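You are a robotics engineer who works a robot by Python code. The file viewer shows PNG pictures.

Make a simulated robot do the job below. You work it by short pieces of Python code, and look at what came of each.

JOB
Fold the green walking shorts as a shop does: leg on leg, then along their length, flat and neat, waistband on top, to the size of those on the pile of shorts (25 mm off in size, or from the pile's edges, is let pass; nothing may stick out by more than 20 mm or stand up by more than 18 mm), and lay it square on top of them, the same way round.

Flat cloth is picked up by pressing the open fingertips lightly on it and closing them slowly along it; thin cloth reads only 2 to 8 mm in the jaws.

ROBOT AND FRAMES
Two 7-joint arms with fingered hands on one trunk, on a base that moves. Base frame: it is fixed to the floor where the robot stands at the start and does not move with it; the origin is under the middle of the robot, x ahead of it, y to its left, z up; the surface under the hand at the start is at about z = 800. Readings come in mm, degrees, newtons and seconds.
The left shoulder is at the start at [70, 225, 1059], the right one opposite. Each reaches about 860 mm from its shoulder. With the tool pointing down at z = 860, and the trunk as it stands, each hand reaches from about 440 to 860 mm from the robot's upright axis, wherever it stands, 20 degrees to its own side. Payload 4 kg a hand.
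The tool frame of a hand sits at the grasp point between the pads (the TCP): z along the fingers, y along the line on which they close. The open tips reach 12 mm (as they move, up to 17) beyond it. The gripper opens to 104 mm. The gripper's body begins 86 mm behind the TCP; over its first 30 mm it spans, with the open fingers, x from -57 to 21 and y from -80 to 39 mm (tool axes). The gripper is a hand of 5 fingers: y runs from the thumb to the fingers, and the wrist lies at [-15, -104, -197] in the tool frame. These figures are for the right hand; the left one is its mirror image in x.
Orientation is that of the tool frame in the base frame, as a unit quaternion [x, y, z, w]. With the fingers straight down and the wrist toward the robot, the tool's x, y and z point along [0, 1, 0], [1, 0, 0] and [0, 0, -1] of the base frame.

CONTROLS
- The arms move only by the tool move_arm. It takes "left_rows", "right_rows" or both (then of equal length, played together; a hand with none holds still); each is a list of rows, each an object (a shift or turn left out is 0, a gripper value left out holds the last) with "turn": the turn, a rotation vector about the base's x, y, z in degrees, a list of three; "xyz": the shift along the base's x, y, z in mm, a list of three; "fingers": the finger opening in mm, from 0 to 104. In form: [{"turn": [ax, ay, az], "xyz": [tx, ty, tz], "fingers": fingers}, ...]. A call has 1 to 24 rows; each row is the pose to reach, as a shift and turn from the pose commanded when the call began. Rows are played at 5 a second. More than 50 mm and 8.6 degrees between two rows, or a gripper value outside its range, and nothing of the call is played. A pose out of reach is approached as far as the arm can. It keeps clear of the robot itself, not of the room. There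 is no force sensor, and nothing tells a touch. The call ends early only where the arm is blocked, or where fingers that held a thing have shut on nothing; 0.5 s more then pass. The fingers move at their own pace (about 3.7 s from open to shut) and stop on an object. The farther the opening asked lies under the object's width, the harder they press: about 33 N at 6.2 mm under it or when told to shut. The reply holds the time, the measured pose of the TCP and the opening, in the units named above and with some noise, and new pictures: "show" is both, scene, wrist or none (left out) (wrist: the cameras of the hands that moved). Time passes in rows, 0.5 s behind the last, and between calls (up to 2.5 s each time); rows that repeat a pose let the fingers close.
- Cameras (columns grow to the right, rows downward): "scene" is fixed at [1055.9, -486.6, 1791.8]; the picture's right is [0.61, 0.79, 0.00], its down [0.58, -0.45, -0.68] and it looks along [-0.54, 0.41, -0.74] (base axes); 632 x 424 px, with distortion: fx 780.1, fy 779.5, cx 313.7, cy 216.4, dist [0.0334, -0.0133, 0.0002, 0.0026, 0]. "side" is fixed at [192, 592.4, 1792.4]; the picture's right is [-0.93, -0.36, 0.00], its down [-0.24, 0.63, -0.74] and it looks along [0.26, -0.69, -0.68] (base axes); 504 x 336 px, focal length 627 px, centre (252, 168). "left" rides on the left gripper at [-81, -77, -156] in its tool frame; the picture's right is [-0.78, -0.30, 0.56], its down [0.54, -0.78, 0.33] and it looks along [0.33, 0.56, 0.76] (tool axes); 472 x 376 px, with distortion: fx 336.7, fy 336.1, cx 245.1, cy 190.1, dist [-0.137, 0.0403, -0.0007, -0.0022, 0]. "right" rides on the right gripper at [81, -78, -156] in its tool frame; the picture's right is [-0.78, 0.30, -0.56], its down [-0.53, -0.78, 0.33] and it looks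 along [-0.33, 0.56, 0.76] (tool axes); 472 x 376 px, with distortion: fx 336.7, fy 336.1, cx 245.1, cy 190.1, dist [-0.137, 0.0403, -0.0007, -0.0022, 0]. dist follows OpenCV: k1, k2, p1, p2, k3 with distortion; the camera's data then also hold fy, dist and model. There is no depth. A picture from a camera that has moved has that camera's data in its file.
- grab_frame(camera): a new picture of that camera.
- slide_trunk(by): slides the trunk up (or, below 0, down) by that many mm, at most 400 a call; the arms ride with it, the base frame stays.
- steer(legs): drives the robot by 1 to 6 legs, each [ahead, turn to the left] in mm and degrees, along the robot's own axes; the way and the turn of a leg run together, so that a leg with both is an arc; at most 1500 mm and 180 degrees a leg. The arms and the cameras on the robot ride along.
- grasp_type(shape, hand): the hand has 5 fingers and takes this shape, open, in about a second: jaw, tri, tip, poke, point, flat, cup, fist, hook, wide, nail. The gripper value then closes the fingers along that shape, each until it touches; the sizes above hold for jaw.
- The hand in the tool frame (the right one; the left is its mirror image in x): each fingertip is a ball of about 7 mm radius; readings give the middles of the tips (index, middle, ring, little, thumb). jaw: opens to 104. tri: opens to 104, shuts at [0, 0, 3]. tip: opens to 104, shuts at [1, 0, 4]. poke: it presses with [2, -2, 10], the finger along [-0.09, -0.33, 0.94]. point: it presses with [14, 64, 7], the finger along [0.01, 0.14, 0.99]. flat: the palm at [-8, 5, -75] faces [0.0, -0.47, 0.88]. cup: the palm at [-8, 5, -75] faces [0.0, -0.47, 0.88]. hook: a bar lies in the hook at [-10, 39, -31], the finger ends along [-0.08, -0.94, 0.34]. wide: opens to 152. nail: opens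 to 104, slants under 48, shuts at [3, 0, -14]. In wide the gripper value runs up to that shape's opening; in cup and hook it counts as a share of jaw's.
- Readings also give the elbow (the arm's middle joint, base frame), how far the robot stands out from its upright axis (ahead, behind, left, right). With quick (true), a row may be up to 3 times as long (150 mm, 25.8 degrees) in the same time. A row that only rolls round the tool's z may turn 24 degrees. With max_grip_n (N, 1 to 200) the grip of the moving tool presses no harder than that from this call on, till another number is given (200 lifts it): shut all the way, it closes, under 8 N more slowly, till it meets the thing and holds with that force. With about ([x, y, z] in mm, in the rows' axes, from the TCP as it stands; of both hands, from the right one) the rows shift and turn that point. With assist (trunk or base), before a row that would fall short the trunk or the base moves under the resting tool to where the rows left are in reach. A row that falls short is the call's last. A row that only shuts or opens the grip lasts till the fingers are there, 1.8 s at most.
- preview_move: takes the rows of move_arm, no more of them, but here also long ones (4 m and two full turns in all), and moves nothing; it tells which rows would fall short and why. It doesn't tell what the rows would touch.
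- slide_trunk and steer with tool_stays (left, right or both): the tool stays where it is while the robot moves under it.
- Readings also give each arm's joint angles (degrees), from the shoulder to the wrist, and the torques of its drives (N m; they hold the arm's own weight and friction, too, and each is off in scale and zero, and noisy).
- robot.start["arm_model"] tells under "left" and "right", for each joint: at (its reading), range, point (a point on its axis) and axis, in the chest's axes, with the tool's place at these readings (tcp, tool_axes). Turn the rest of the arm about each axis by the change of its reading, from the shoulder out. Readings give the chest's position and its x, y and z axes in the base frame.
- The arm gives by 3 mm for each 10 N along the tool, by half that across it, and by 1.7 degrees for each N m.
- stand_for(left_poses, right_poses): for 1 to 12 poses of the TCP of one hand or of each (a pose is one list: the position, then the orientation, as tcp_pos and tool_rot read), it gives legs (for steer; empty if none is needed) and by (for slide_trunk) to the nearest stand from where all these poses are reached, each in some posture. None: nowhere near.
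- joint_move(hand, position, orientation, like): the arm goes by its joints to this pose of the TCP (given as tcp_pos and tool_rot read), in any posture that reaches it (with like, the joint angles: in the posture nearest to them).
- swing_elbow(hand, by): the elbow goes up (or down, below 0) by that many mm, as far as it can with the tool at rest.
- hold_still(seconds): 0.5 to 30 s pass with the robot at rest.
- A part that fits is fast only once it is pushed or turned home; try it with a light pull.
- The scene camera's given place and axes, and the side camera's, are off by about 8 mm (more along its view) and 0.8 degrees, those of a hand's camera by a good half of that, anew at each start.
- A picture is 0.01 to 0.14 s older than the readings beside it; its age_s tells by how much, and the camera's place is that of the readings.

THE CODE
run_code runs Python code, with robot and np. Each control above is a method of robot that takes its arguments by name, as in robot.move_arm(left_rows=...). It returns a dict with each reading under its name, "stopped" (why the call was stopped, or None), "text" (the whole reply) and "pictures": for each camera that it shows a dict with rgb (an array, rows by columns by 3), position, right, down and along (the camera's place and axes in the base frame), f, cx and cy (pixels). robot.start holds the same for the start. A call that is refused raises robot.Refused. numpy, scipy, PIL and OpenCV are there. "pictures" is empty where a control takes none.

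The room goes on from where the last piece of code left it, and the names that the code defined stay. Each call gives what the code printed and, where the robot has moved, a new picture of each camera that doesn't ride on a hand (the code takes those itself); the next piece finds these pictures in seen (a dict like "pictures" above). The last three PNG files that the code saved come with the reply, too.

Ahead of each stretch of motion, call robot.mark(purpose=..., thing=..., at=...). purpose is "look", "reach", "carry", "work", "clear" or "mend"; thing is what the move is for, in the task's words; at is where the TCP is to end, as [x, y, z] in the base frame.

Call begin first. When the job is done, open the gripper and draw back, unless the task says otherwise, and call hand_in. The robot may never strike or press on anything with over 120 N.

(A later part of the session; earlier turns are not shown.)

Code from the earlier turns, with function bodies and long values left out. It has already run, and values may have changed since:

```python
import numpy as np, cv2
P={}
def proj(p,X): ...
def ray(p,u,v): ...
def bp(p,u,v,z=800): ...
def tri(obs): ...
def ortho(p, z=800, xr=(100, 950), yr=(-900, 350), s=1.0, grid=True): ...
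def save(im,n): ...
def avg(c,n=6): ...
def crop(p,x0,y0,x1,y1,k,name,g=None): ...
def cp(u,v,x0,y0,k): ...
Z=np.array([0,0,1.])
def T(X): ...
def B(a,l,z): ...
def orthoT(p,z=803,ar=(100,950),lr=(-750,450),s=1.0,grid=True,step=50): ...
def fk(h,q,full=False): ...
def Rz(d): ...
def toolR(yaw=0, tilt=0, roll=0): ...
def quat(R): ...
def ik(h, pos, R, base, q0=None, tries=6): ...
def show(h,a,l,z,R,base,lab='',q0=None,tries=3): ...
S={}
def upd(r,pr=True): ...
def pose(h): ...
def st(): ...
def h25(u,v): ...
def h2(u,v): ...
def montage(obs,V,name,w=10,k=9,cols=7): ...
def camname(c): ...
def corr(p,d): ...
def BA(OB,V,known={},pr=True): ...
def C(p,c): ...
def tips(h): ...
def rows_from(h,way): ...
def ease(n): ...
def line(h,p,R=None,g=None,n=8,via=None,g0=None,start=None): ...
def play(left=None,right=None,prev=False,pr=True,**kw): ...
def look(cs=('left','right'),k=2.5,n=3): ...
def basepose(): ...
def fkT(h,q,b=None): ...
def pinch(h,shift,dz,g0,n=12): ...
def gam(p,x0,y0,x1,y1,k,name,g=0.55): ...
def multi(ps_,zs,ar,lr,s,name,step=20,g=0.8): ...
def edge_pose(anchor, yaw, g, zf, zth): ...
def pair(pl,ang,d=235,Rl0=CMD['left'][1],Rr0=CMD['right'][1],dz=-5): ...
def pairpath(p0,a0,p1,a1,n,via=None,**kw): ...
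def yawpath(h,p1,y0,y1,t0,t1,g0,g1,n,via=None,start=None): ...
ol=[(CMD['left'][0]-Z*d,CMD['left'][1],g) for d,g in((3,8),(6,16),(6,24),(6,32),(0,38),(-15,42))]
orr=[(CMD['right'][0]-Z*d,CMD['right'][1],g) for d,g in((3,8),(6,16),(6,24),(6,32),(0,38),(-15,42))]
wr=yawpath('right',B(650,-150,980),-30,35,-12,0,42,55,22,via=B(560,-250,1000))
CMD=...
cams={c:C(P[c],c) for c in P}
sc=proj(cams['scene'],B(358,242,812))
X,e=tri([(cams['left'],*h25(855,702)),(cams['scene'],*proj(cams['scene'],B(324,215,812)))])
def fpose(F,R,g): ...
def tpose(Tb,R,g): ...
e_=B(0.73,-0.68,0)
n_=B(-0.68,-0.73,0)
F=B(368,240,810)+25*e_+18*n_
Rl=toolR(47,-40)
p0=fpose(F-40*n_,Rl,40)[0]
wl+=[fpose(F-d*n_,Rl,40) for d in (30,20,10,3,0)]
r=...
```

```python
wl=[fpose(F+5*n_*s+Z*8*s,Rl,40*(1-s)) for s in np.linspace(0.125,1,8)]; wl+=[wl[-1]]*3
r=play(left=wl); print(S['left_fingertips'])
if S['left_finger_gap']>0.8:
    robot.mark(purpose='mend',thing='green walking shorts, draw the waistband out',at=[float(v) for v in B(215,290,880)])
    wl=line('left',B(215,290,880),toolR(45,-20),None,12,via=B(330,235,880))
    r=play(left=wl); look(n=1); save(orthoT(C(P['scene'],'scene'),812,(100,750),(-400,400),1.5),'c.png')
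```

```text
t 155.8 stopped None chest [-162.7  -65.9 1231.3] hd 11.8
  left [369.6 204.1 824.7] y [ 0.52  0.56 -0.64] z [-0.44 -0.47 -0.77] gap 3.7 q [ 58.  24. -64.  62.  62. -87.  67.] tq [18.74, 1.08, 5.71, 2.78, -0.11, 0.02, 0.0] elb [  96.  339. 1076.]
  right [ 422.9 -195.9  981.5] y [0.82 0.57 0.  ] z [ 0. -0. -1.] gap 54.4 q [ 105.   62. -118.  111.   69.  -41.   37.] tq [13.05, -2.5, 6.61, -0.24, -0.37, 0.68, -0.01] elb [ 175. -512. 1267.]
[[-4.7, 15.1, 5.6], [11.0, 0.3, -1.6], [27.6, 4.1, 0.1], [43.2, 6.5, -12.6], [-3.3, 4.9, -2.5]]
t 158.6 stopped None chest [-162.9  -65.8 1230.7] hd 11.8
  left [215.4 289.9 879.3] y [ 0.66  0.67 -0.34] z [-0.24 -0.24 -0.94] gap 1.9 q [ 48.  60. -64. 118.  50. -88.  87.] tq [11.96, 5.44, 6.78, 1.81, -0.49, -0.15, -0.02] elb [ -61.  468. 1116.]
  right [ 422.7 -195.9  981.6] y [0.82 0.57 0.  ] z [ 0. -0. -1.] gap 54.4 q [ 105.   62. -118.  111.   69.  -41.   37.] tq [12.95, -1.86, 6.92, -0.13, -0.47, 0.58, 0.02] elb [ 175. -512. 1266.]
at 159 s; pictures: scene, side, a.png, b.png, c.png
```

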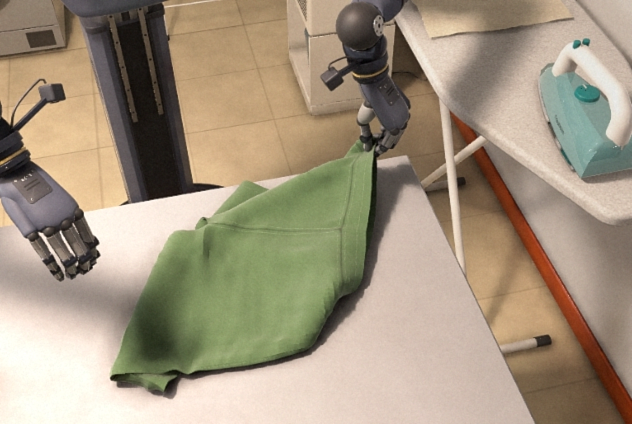

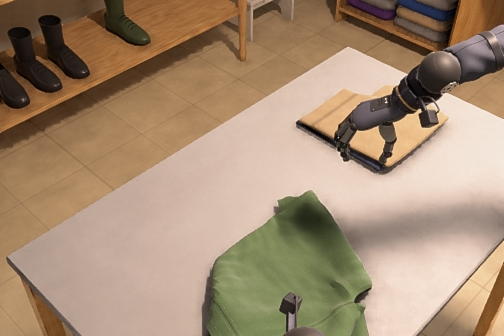

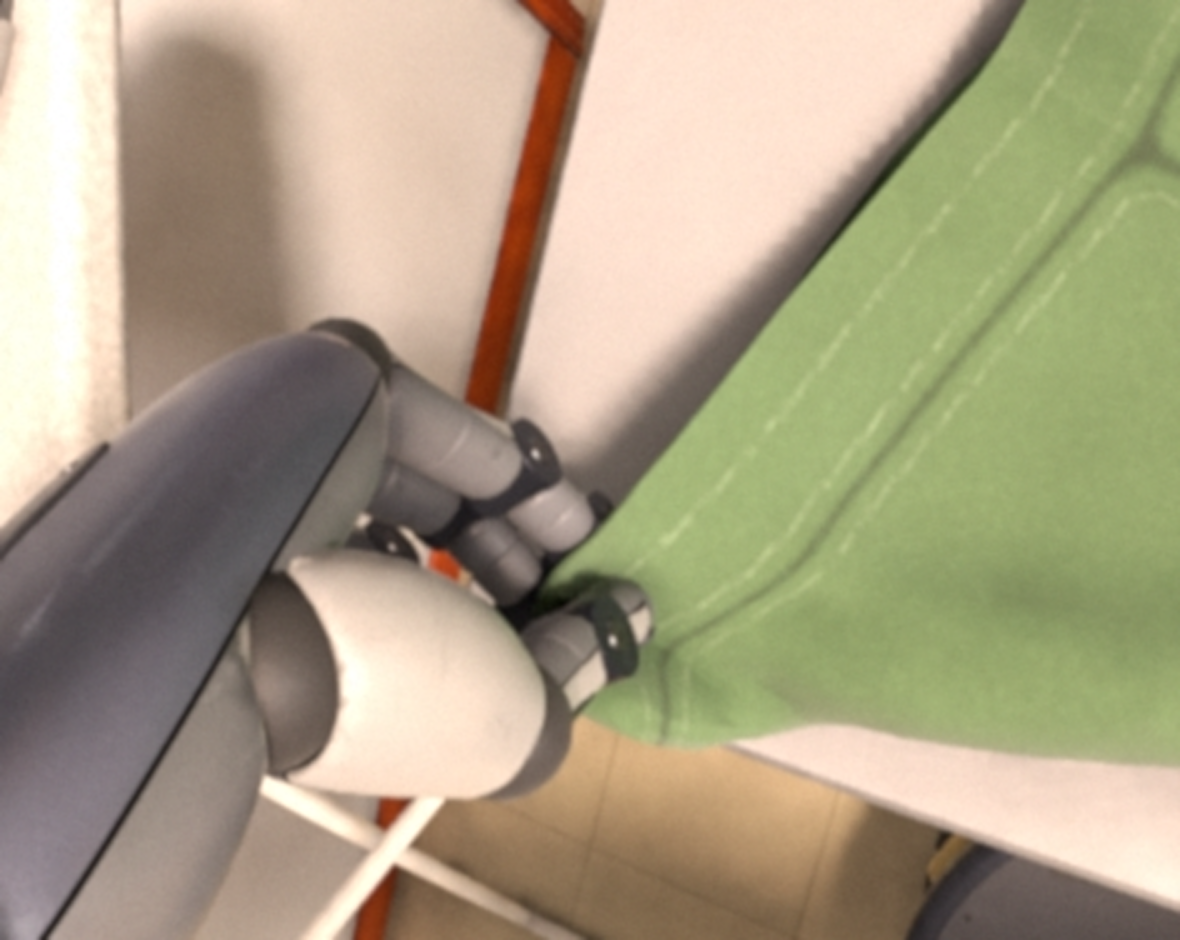

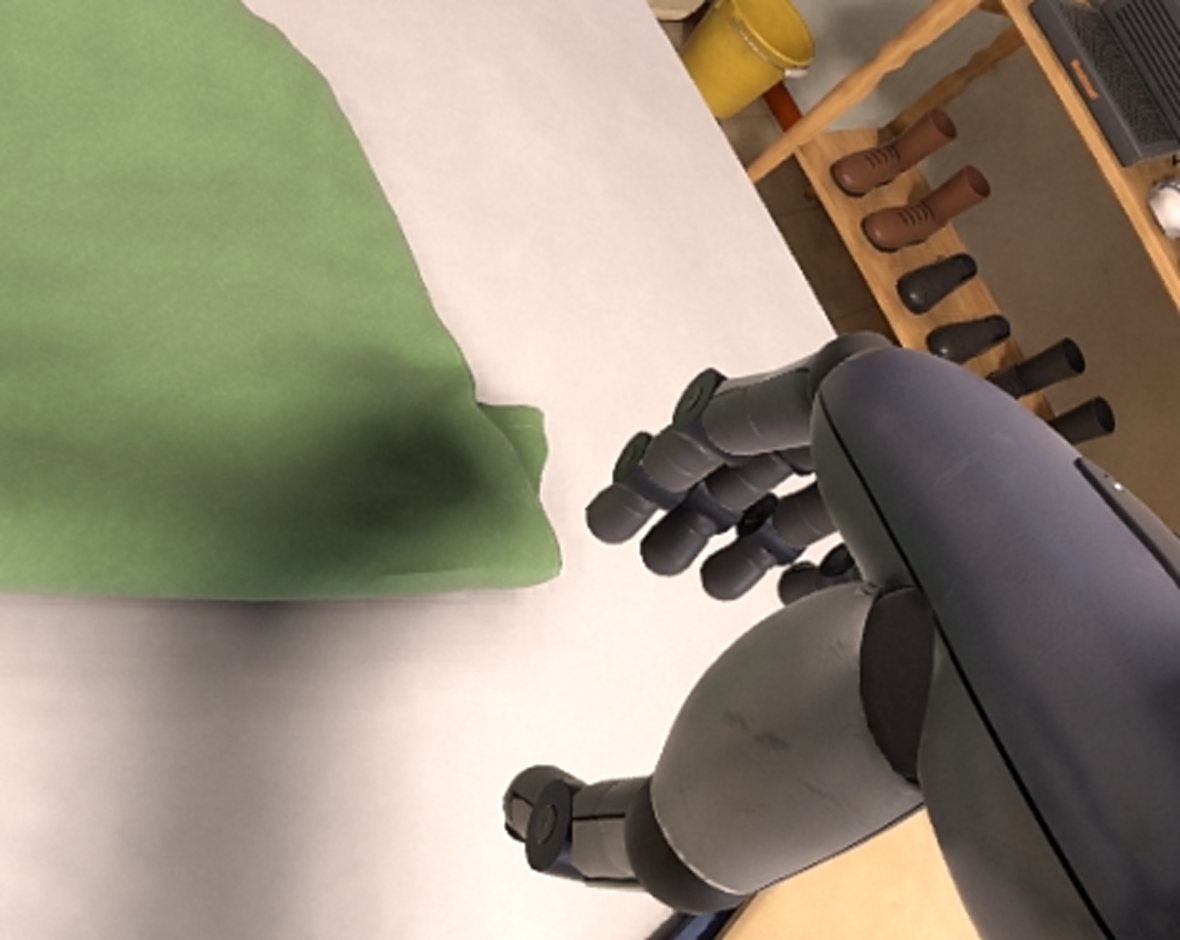

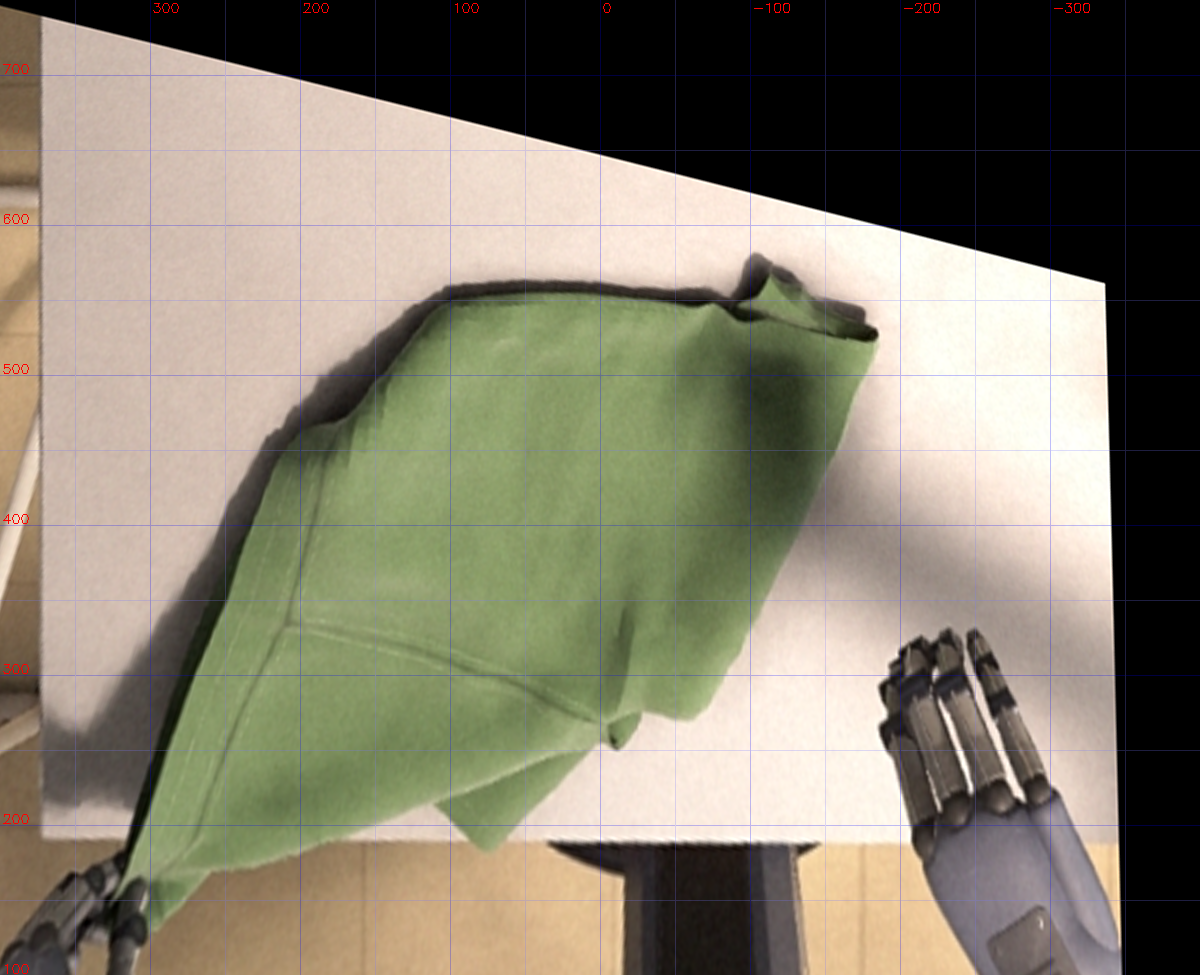

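```python
robot.mark(purpose='mend',thing='green walking shorts, let the waistband hang free',at=[float(v) for v in B(430,190,1235)])
wl=line('left',B(430,190,1235),toolR(20,0),None,14,via=B(330,270,1080))
r=play(left=wl,prev=True)
if 'every row' in r['text']:
    r=play(left=wl); look(n=1); gam(P['scene'],120,60,460,424,3,'c.png',0.7)
```

```text
every row is in reach
left fingertips at the last pose, as now bent (base frame): [[484.0, 0.0, 1229.0], [471.0, 17.0, 1234.0], [475.0, 35.0, 1233.0], [478.0, 49.0, 1246.0], [474.0, 2.0, 1236.0]]
t 162.1 stopped None chest [-162.4  -66.1 1229.5] hd 11.8
  left [ 431.2  189.3 1234.7] y [ 0.94  0.34 -0.  ] z [-0.01  0.01 -1.  ] gap 1.9 q [  96.   24.  -62.   82.   57. -102.   54.] tq [19.85, 0.15, 7.76, 0.1, -0.89, 0.71, 0.07] elb [ 133.  349. 1274.]
  right [ 423.1 -196.2  981.3] y [0.82 0.57 0.  ] z [ 0. -0. -1.] gap 54.4 q [ 105.   62. -118.  111.   69.  -41.   37.] tq [13.05, -2.18, 6.81, -0.19, -0.29, 0.68, -0.02] elb [ 175. -514. 1266.]
at 163 s; pictures: scene, side, a.png, b.png, c.png
```

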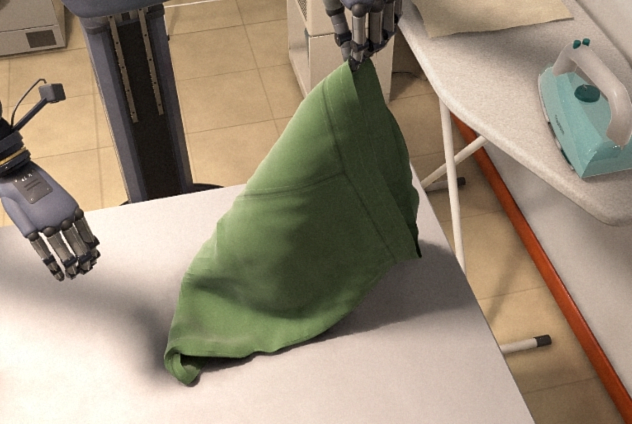

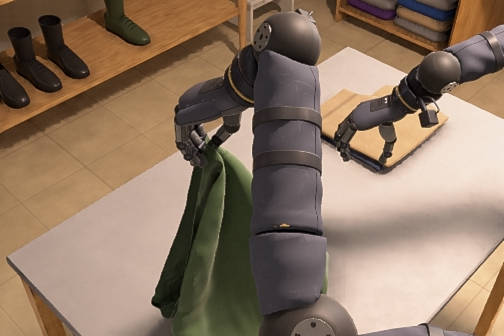

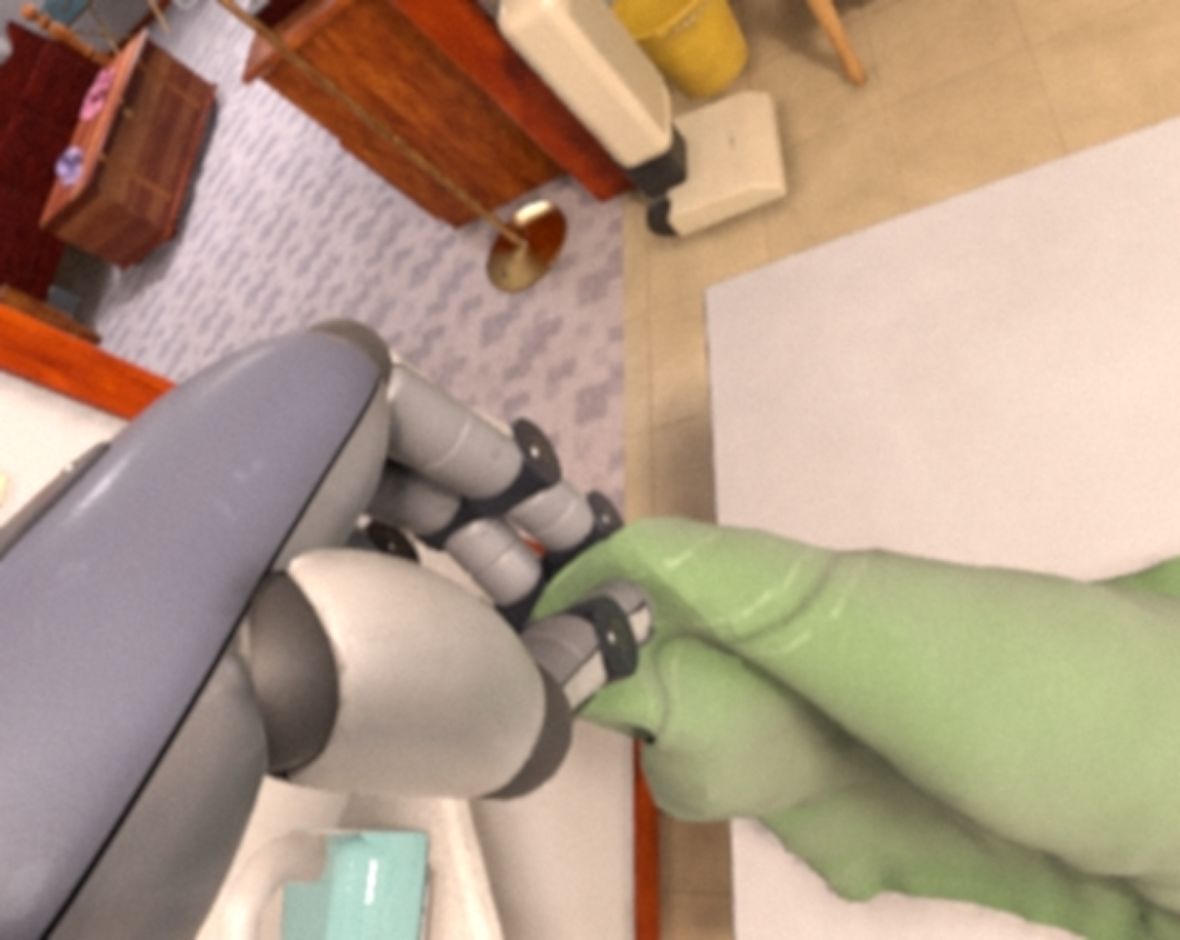

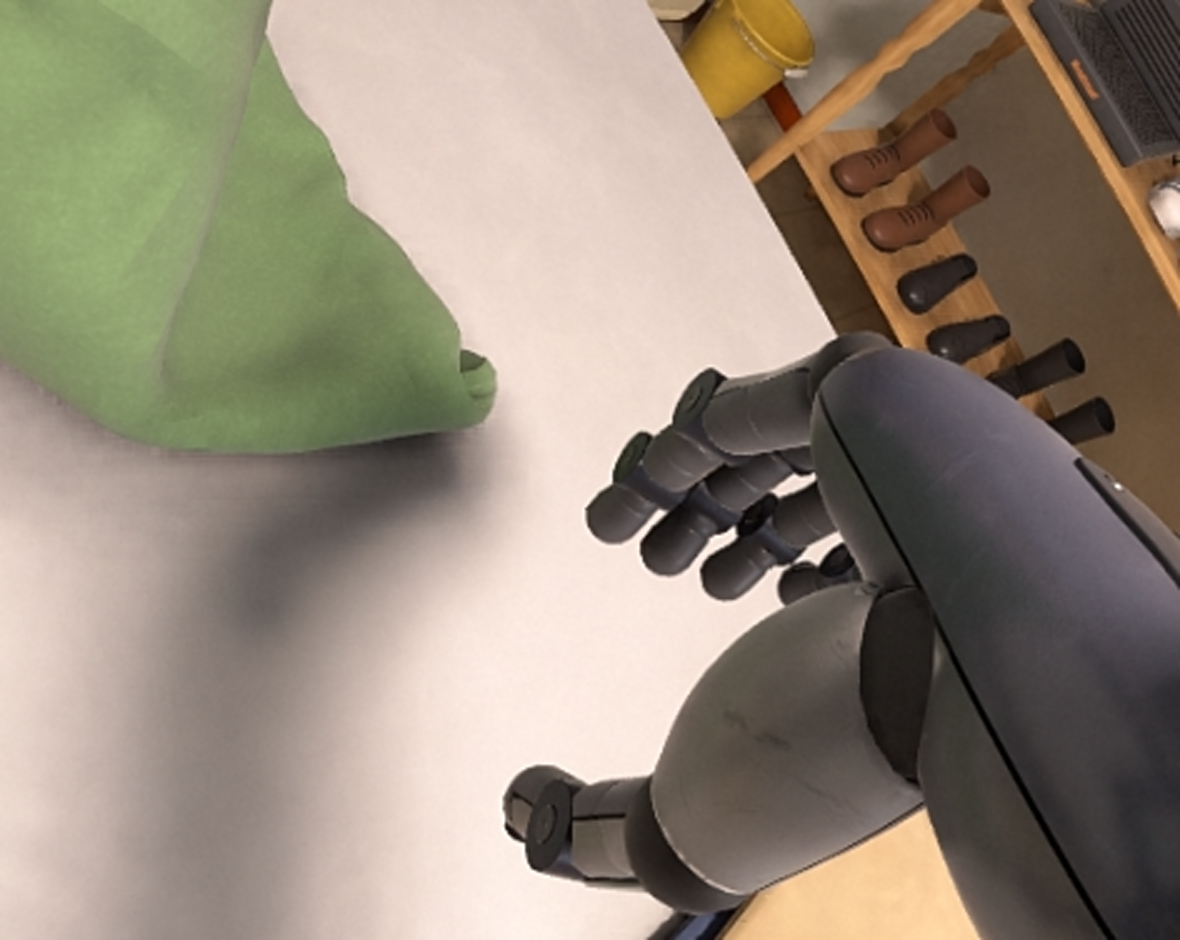

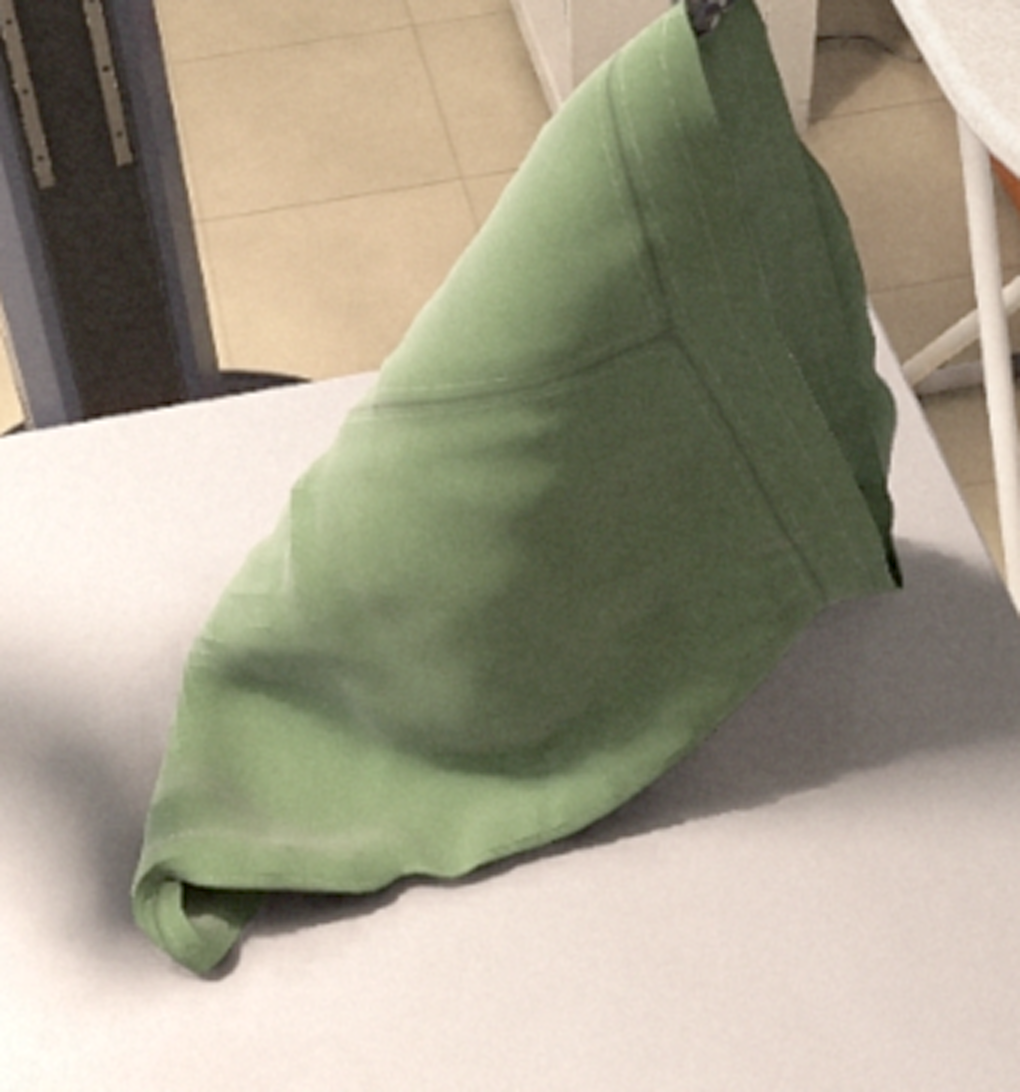

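```python
for c in ('scene','side'): P[c]=avg(c,3)
cams={c:C(P[c],c) for c in P}
gam(P['side'],130,130,290,336,5,'a.png',0.6)
for nm,a,b in [('corner',(420,256),(152,302)),('corner?',(420,256),(166,319)),('seam',(394,261),(172,318)),('seam?',(394,261),(166,319))]:
    X,e=tri([(cams['scene'],*a),(cams['side'],*b)]); print(nm,np.round(T(X)),np.round(e,1))
# epipolar candidates
for z in (840,860,880,900,920): X=bp(cams['scene'],420,256,z); print(z,np.round(T(X)),np.round(proj(cams['side'],X)),np.round(np.linalg.norm(X-pose('left')[0])))
```

```text
corner [500. 284. 913.] [0.9 0.9]
corner? [476. 286. 886.] [6.9 6.9]
seam [472. 261. 873.] [6. 6.]
seam? [475. 265. 874.] [11.1 11.1]
840 [445. 309. 840.] [166. 355.] 413.0
860 [460. 302. 860.] [163. 340.] 392.0
880 [475. 295. 880.] [159. 326.] 373.0
900 [490. 288. 900.] [155. 311.] 354.0
920 [505. 280. 920.] [152. 296.] 336.0
at 163 s; pictures: a.png
```

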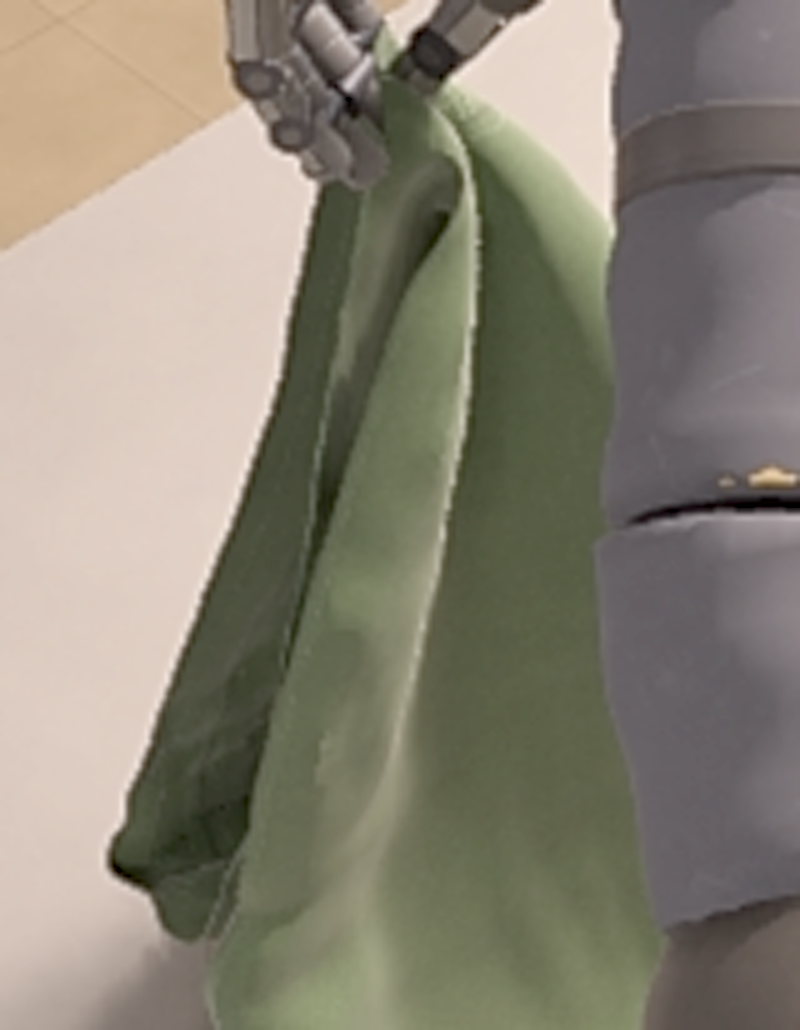

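```python
robot.mark(purpose='mend',thing='green walking shorts, hang by one waist corner',at=[float(v) for v in B(420,170,1530)])
r=upd(robot.slide_trunk(by=190),False); CMD={h:pose(h) for h in('left','right')}
wl=line('left',B(420,170,1530),toolR(-15,10),None,8)
wr=line('right',B(400,-230,1190),toolR(20,0,35),55,8)
r=play(wl,wr,prev=True)
if 'every row' in r['text']:
    r=play(wl,wr); look(('right',),n=1); gam(P['scene'],200,0,500,330,3,'b.png',0.7); gam(P['side'],100,0,400,336,3,'c.png',0.7)
```

```text
every row is in reach
left fingertips at the last pose, as now bent (base frame): [[461.0, -22.0, 1529.0], [458.0, 0.0, 1531.0], [472.0, 13.0, 1531.0], [481.0, 25.0, 1544.0], [452.0, -14.0, 1534.0]]
right fingertips at the last pose, as now bent (base frame): [[312.0, -364.0, 1191.0], [312.0, -378.0, 1182.0], [311.0, -394.0, 1175.0], [312.0, -413.0, 1176.0], [243.0, -365.0, 1189.0]]
t 169.3 stopped None chest [-162.5  -65.8 1421.6] hd 11.8
  left [ 419.5  169.3 1531.7] y [ 0.95 -0.26  0.18] z [ 0.17 -0.05 -0.98] gap 1.5 q [101.  27. -51.  79.  71. -91.  21.] tq [19.96, -1.15, 7.02, 0.13, -0.49, 1.23, 0.1] elb [ 120.  360. 1490.]
  right [ 400.3 -231.6 1191. ] y [0.94 0.34 0.  ] z [-0.19  0.54 -0.82] gap 54.4 q [  96.   78. -111.  107.  112.  -30.   16.] tq [10.26, -1.61, 7.44, 0.56, 0.22, 0.75, -0.03] elb [ 104. -565. 1424.]
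at 172 s; pictures: scene, side, a.png, b.png, c.png
```

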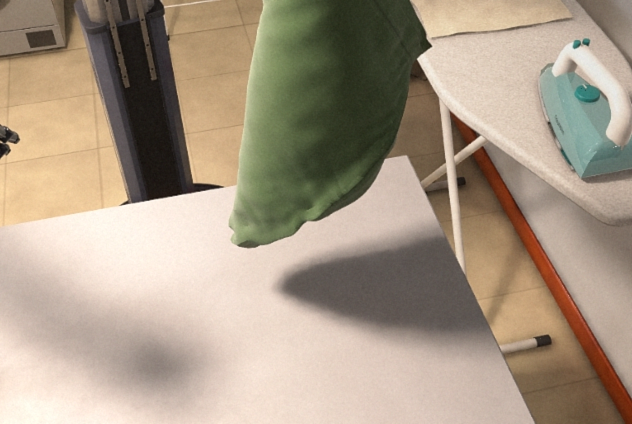

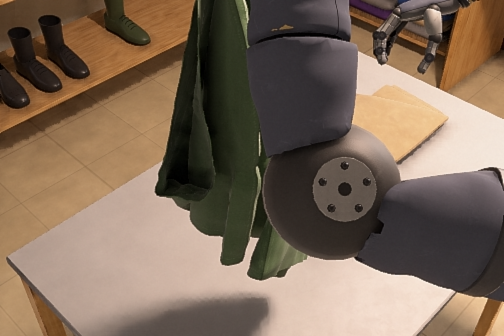

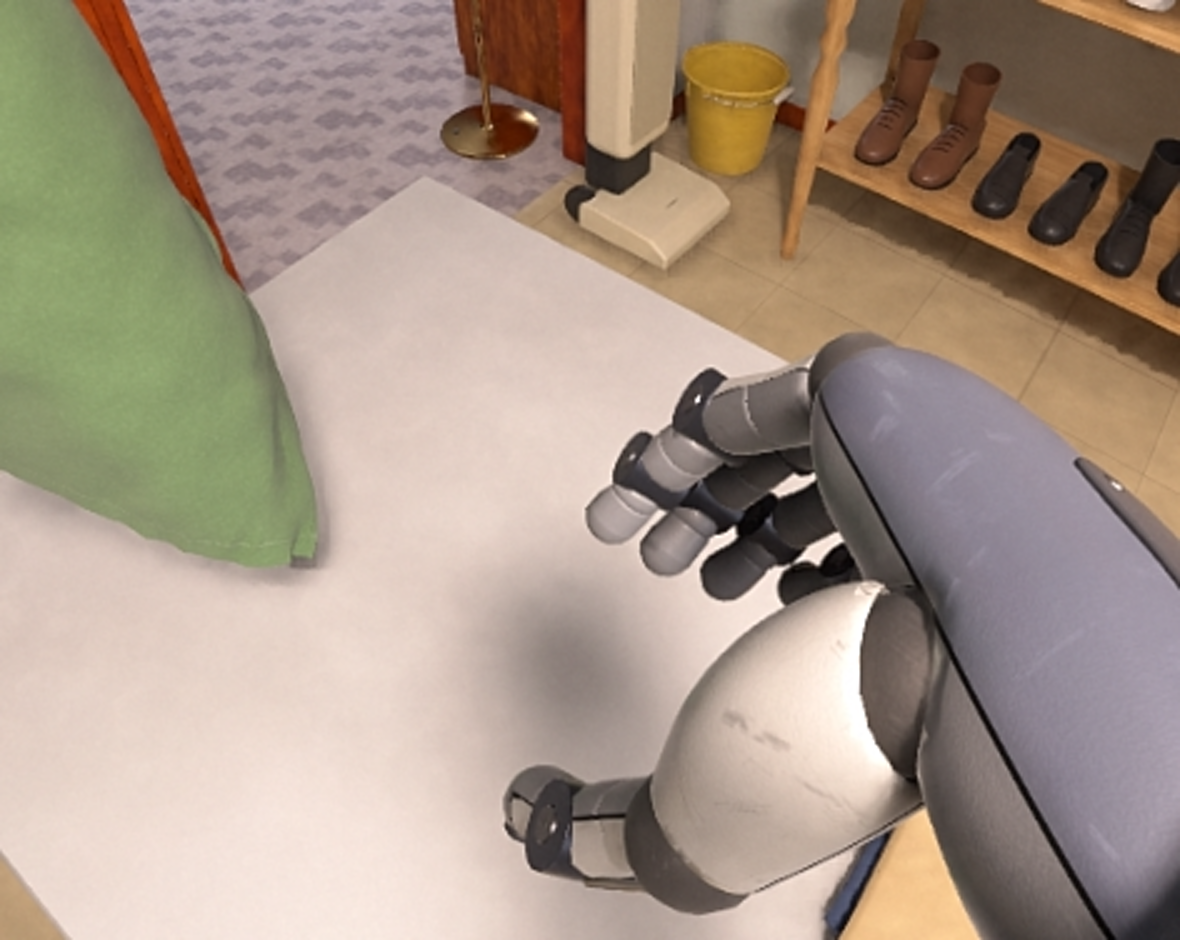

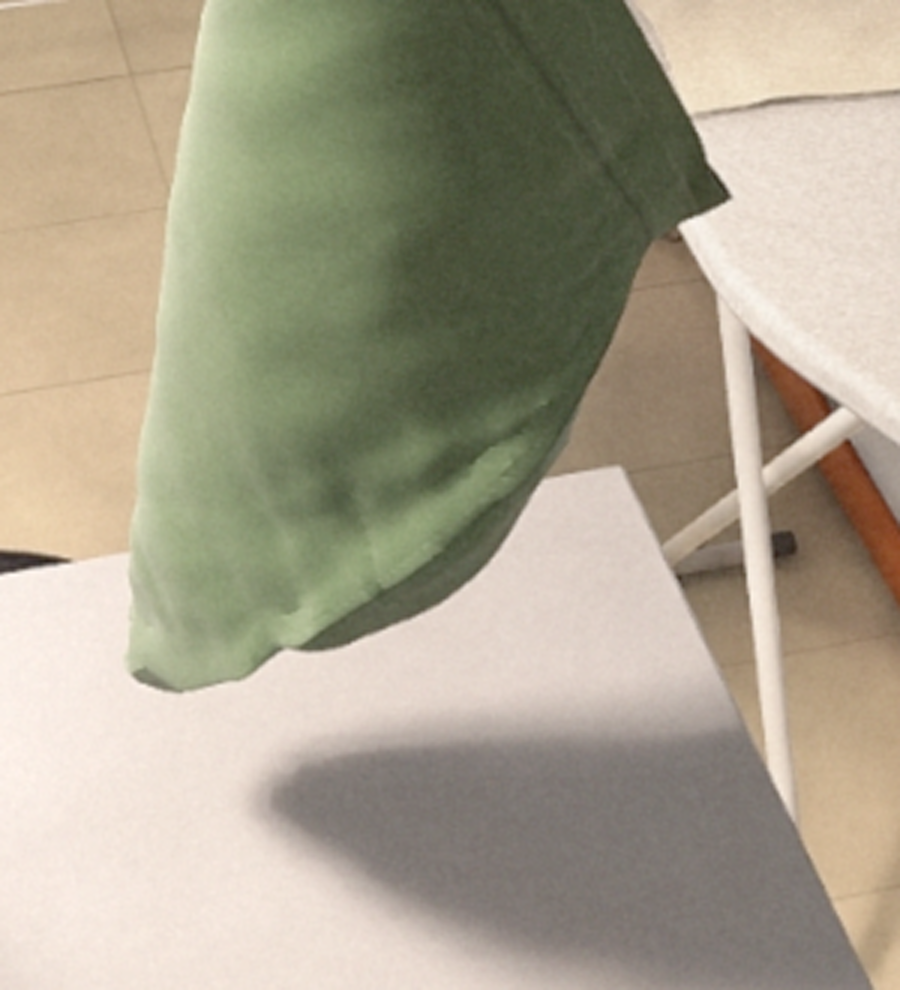

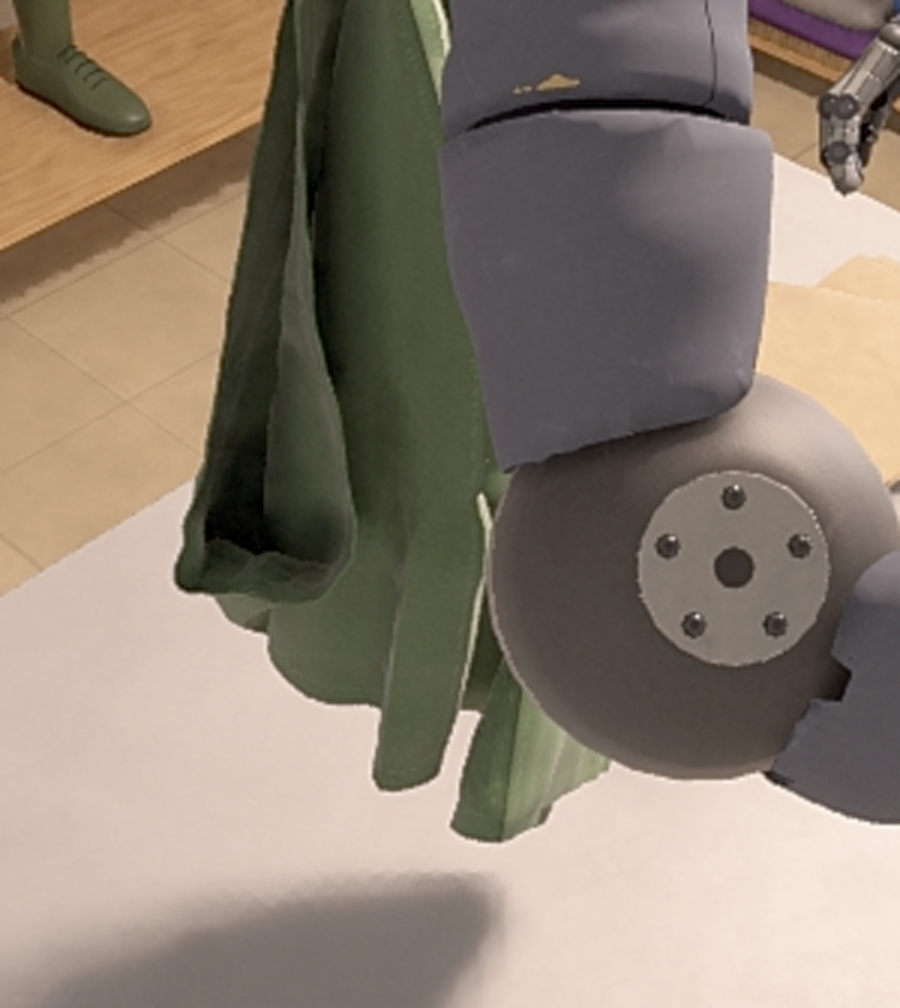

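```python
look(('left',),n=1); cams={c:C(P[c],c) for c in P}
gam(P['scene'],200,0,500,330,3,'b.png',0.7); gam(P['side'],100,0,400,336,3,'c.png',0.7)
X,e=tri([(cams['scene'],432,46),(cams['side'],158,193)]); print(np.round(T(X)),e)
for yw,tl in((-100,25),(-120,30),(-135,35)):
    print(yw,tl); play(left=yawpath('left',B(420,170,1510),-15,yw,10,tl,0,0,16),prev=True)
```

```text
[ 427.  293. 1227.] [0.449200558952587, 0.44920055895264666]
-100 25
left hand would fall short: row 15, 16 (row 15: joint 6 at its end (1 is at the shoulder); short by 2.0 mm and 5.0 degrees; no clear posture reaches the last pose from here; it does with the base 100.0 mm ahead and 0.0 to the left; it does with the tool turned by [-15.0, -23.0, 13.0] degrees about the base axes; with assist the robot looks for a place from which the rows are in reach)
left fingertips at the last pose, as now bent (base frame): [[439.0, -17.0, 1513.0], [460.0, -13.0, 1511.0], [474.0, -25.0, 1512.0], [489.0, -30.0, 1524.0], [446.0, -7.0, 1515.0]]
-120 30
left hand would fall short: row 12, 13, 14, 15, 16 (row 12: joint 6 at its end (1 is at the shoulder); short by 1.0 mm and 5.0 degrees; no clear posture reaches the last pose from here; it does with the base 200.0 mm ahead and 0.0 to the left; with assist the robot looks for a place from which the rows are in reach)
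left fingertips at the last pose, as now bent (base frame): [[436.0, -12.0, 1515.0], [458.0, -16.0, 1511.0], [466.0, -32.0, 1512.0], [480.0, -40.0, 1524.0], [447.0, -5.0, 1515.0]]
-135 35
left hand would fall short: row 11, 12, 13, 14, 15, 16 (row 11: joint 4, 6 at its end (1 is at the shoulder); short by 2.0 mm and 9.0 degrees; no clear posture reaches the last pose from here; it does with the base 200.0 mm ahead and 0.0 to the left; with assist the robot looks for a place from which the rows are in reach)
left fingertips at the last pose, as now bent (base frame): [[436.0, -8.0, 1516.0], [456.0, -17.0, 1511.0], [460.0, -35.0, 1512.0], [471.0, -46.0, 1524.0], [448.0, -4.0, 1515.0]]
at 179 s; pictures: scene, side, a.png, b.png, c.png
```

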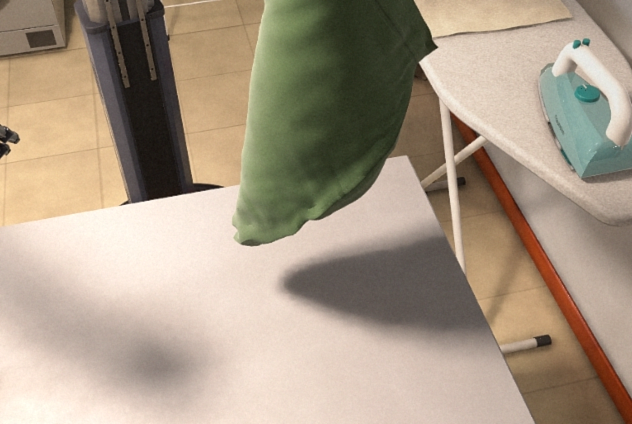

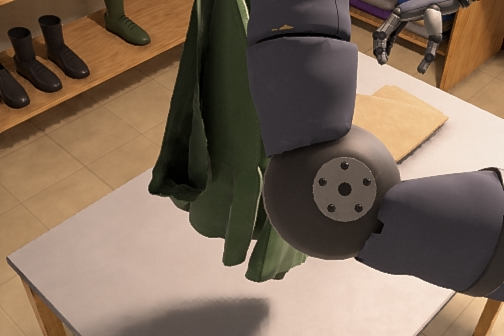

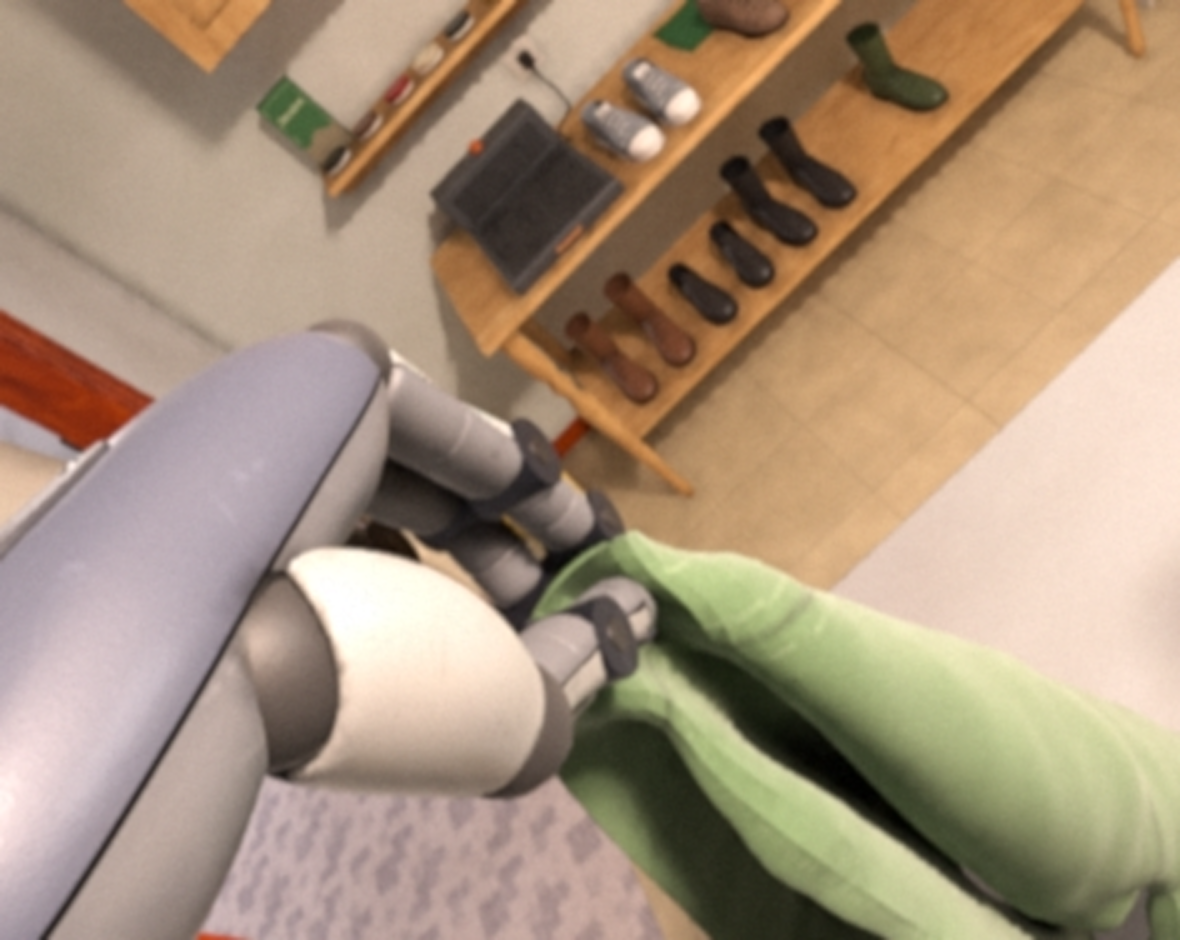

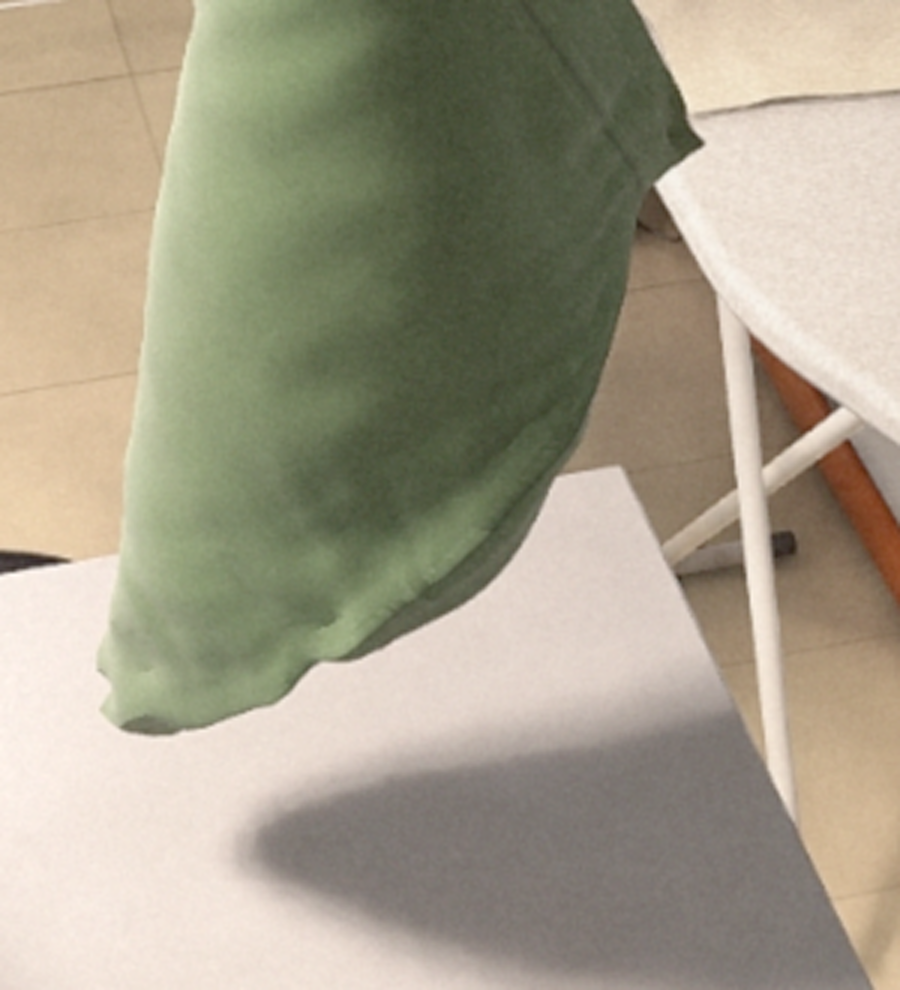

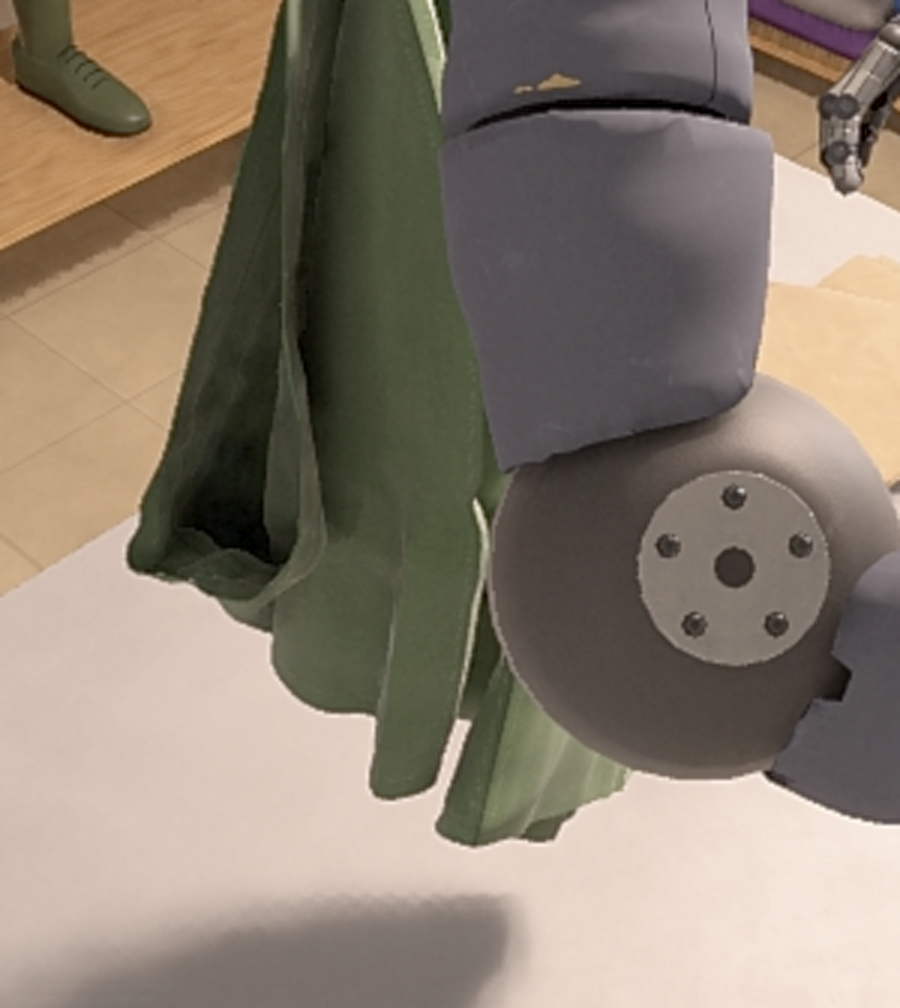

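```python
ql=S['left_joint angles']; qr=S['right_joint angles']
for b in [(-20,-36,12,1430),(-60,-44,12,1430)]:
    print(b)
    for yw,tl,ro in((-100,20,0),(-110,10,-20),(-120,0,-25),(-130,0,-30)):
        show('left',400,100,1490,toolR(yw,tl,ro),b,f'{yw} {tl} {ro}',q0=[95,30,-60,100,120,-100,-50],tries=1)
    for yw,ro in((90,0),(90,25),(70,25)):
        show('right',515,80,1150,toolR(yw,0,ro),b,f'{yw} {ro}',q0=[89,26,-76,55,107,-73,-53],tries=1)
print(np.round([T(v) for v in toolR(-110,10,-20).T],2),np.round([T(v) for v in toolR(90,0,25).T],2))
```

```text
(-20, -36, 12, 1430)
-100 20 0 left (400, 100, 1490) err 0.0 margin 25 [ 89.  30. -49.  87. 131. -90. -39.] elbow [ 258.  408. 1439.]
-110 10 -20 left (400, 100, 1490) err 0.0 margin 4 [ 102.   17.  -68.   64.  144. -111.  -44.] elbow [ 290.  343. 1503.]
-120 0 -25 left (400, 100, 1490) err 1.7 margin 0 [ 122.   10. -105.   56.  164. -115.  -65.] elbow [ 270.  293. 1598.]
-130 0 -30 left (400, 100, 1490) err 28.5 margin 0 [ 124.    9. -108.   60.  164. -115.  -71.] elbow [ 266.  286. 1608.]
90 0 right (515, 80, 1150) err 0.0 margin 49 [ 67.  26. -71.  87.  83. -63. -24.] elbow [ 399. -305. 1318.]
90 25 right (515, 80, 1150) err 0.0 margin 38 [ 68.  17. -67.  61. 105. -77. -34.] elbow [ 405. -256. 1315.]
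70 25 right (515, 80, 1150) err 0.0 margin 48 [ 64.  25. -66.  78.  95. -63.  -9.] elbow [ 393. -305. 1301.]
(-60, -44, 12, 1430)
-100 20 0 left (400, 100, 1490) err 0.0 margin 22 [ 92.  27. -52.  76. 131. -93. -46.] elbow [ 229.  384. 1452.]
-110 10 -20 left (400, 100, 1490) err 0.0 margin 0 [ 108.   12.  -80.   47.  149. -115.  -56.] elbow [ 254.  304. 1533.]
-120 0 -25 left (400, 100, 1490) err 20.1 margin 0 [ 122.    7. -110.   48.  164. -115.  -71.] elbow [ 235.  270. 1598.]
-130 0 -30 left (400, 100, 1490) err 45.9 margin 0 [ 124.    6. -114.   53.  164. -115.  -77.] elbow [ 230.  263. 1610.]
90 0 right (515, 80, 1150) err 0.0 margin 44 [ 69.  21. -71.  75.  87. -63. -32.] elbow [ 366. -287. 1325.]
90 25 right (515, 80, 1150) err 0.0 margin 32 [ 71.   9. -65.  43. 105. -81. -43.] elbow [ 369. -218. 1331.]
70 25 right (515, 80, 1150) err 0.0 margin 43 [ 67.  20. -66.  65.  98. -65. -17.] elbow [ 362. -282. 1312.]
[[ 0.86 -0.38 -0.34]
 [-0.34 -0.93  0.17]
 [-0.38 -0.04 -0.93]] [[-0.91  0.    0.42]
 [ 0.    1.    0.  ]
 [-0.42  0.   -0.91]]
at 179 s; pictures: none, as the robot has not moved
```

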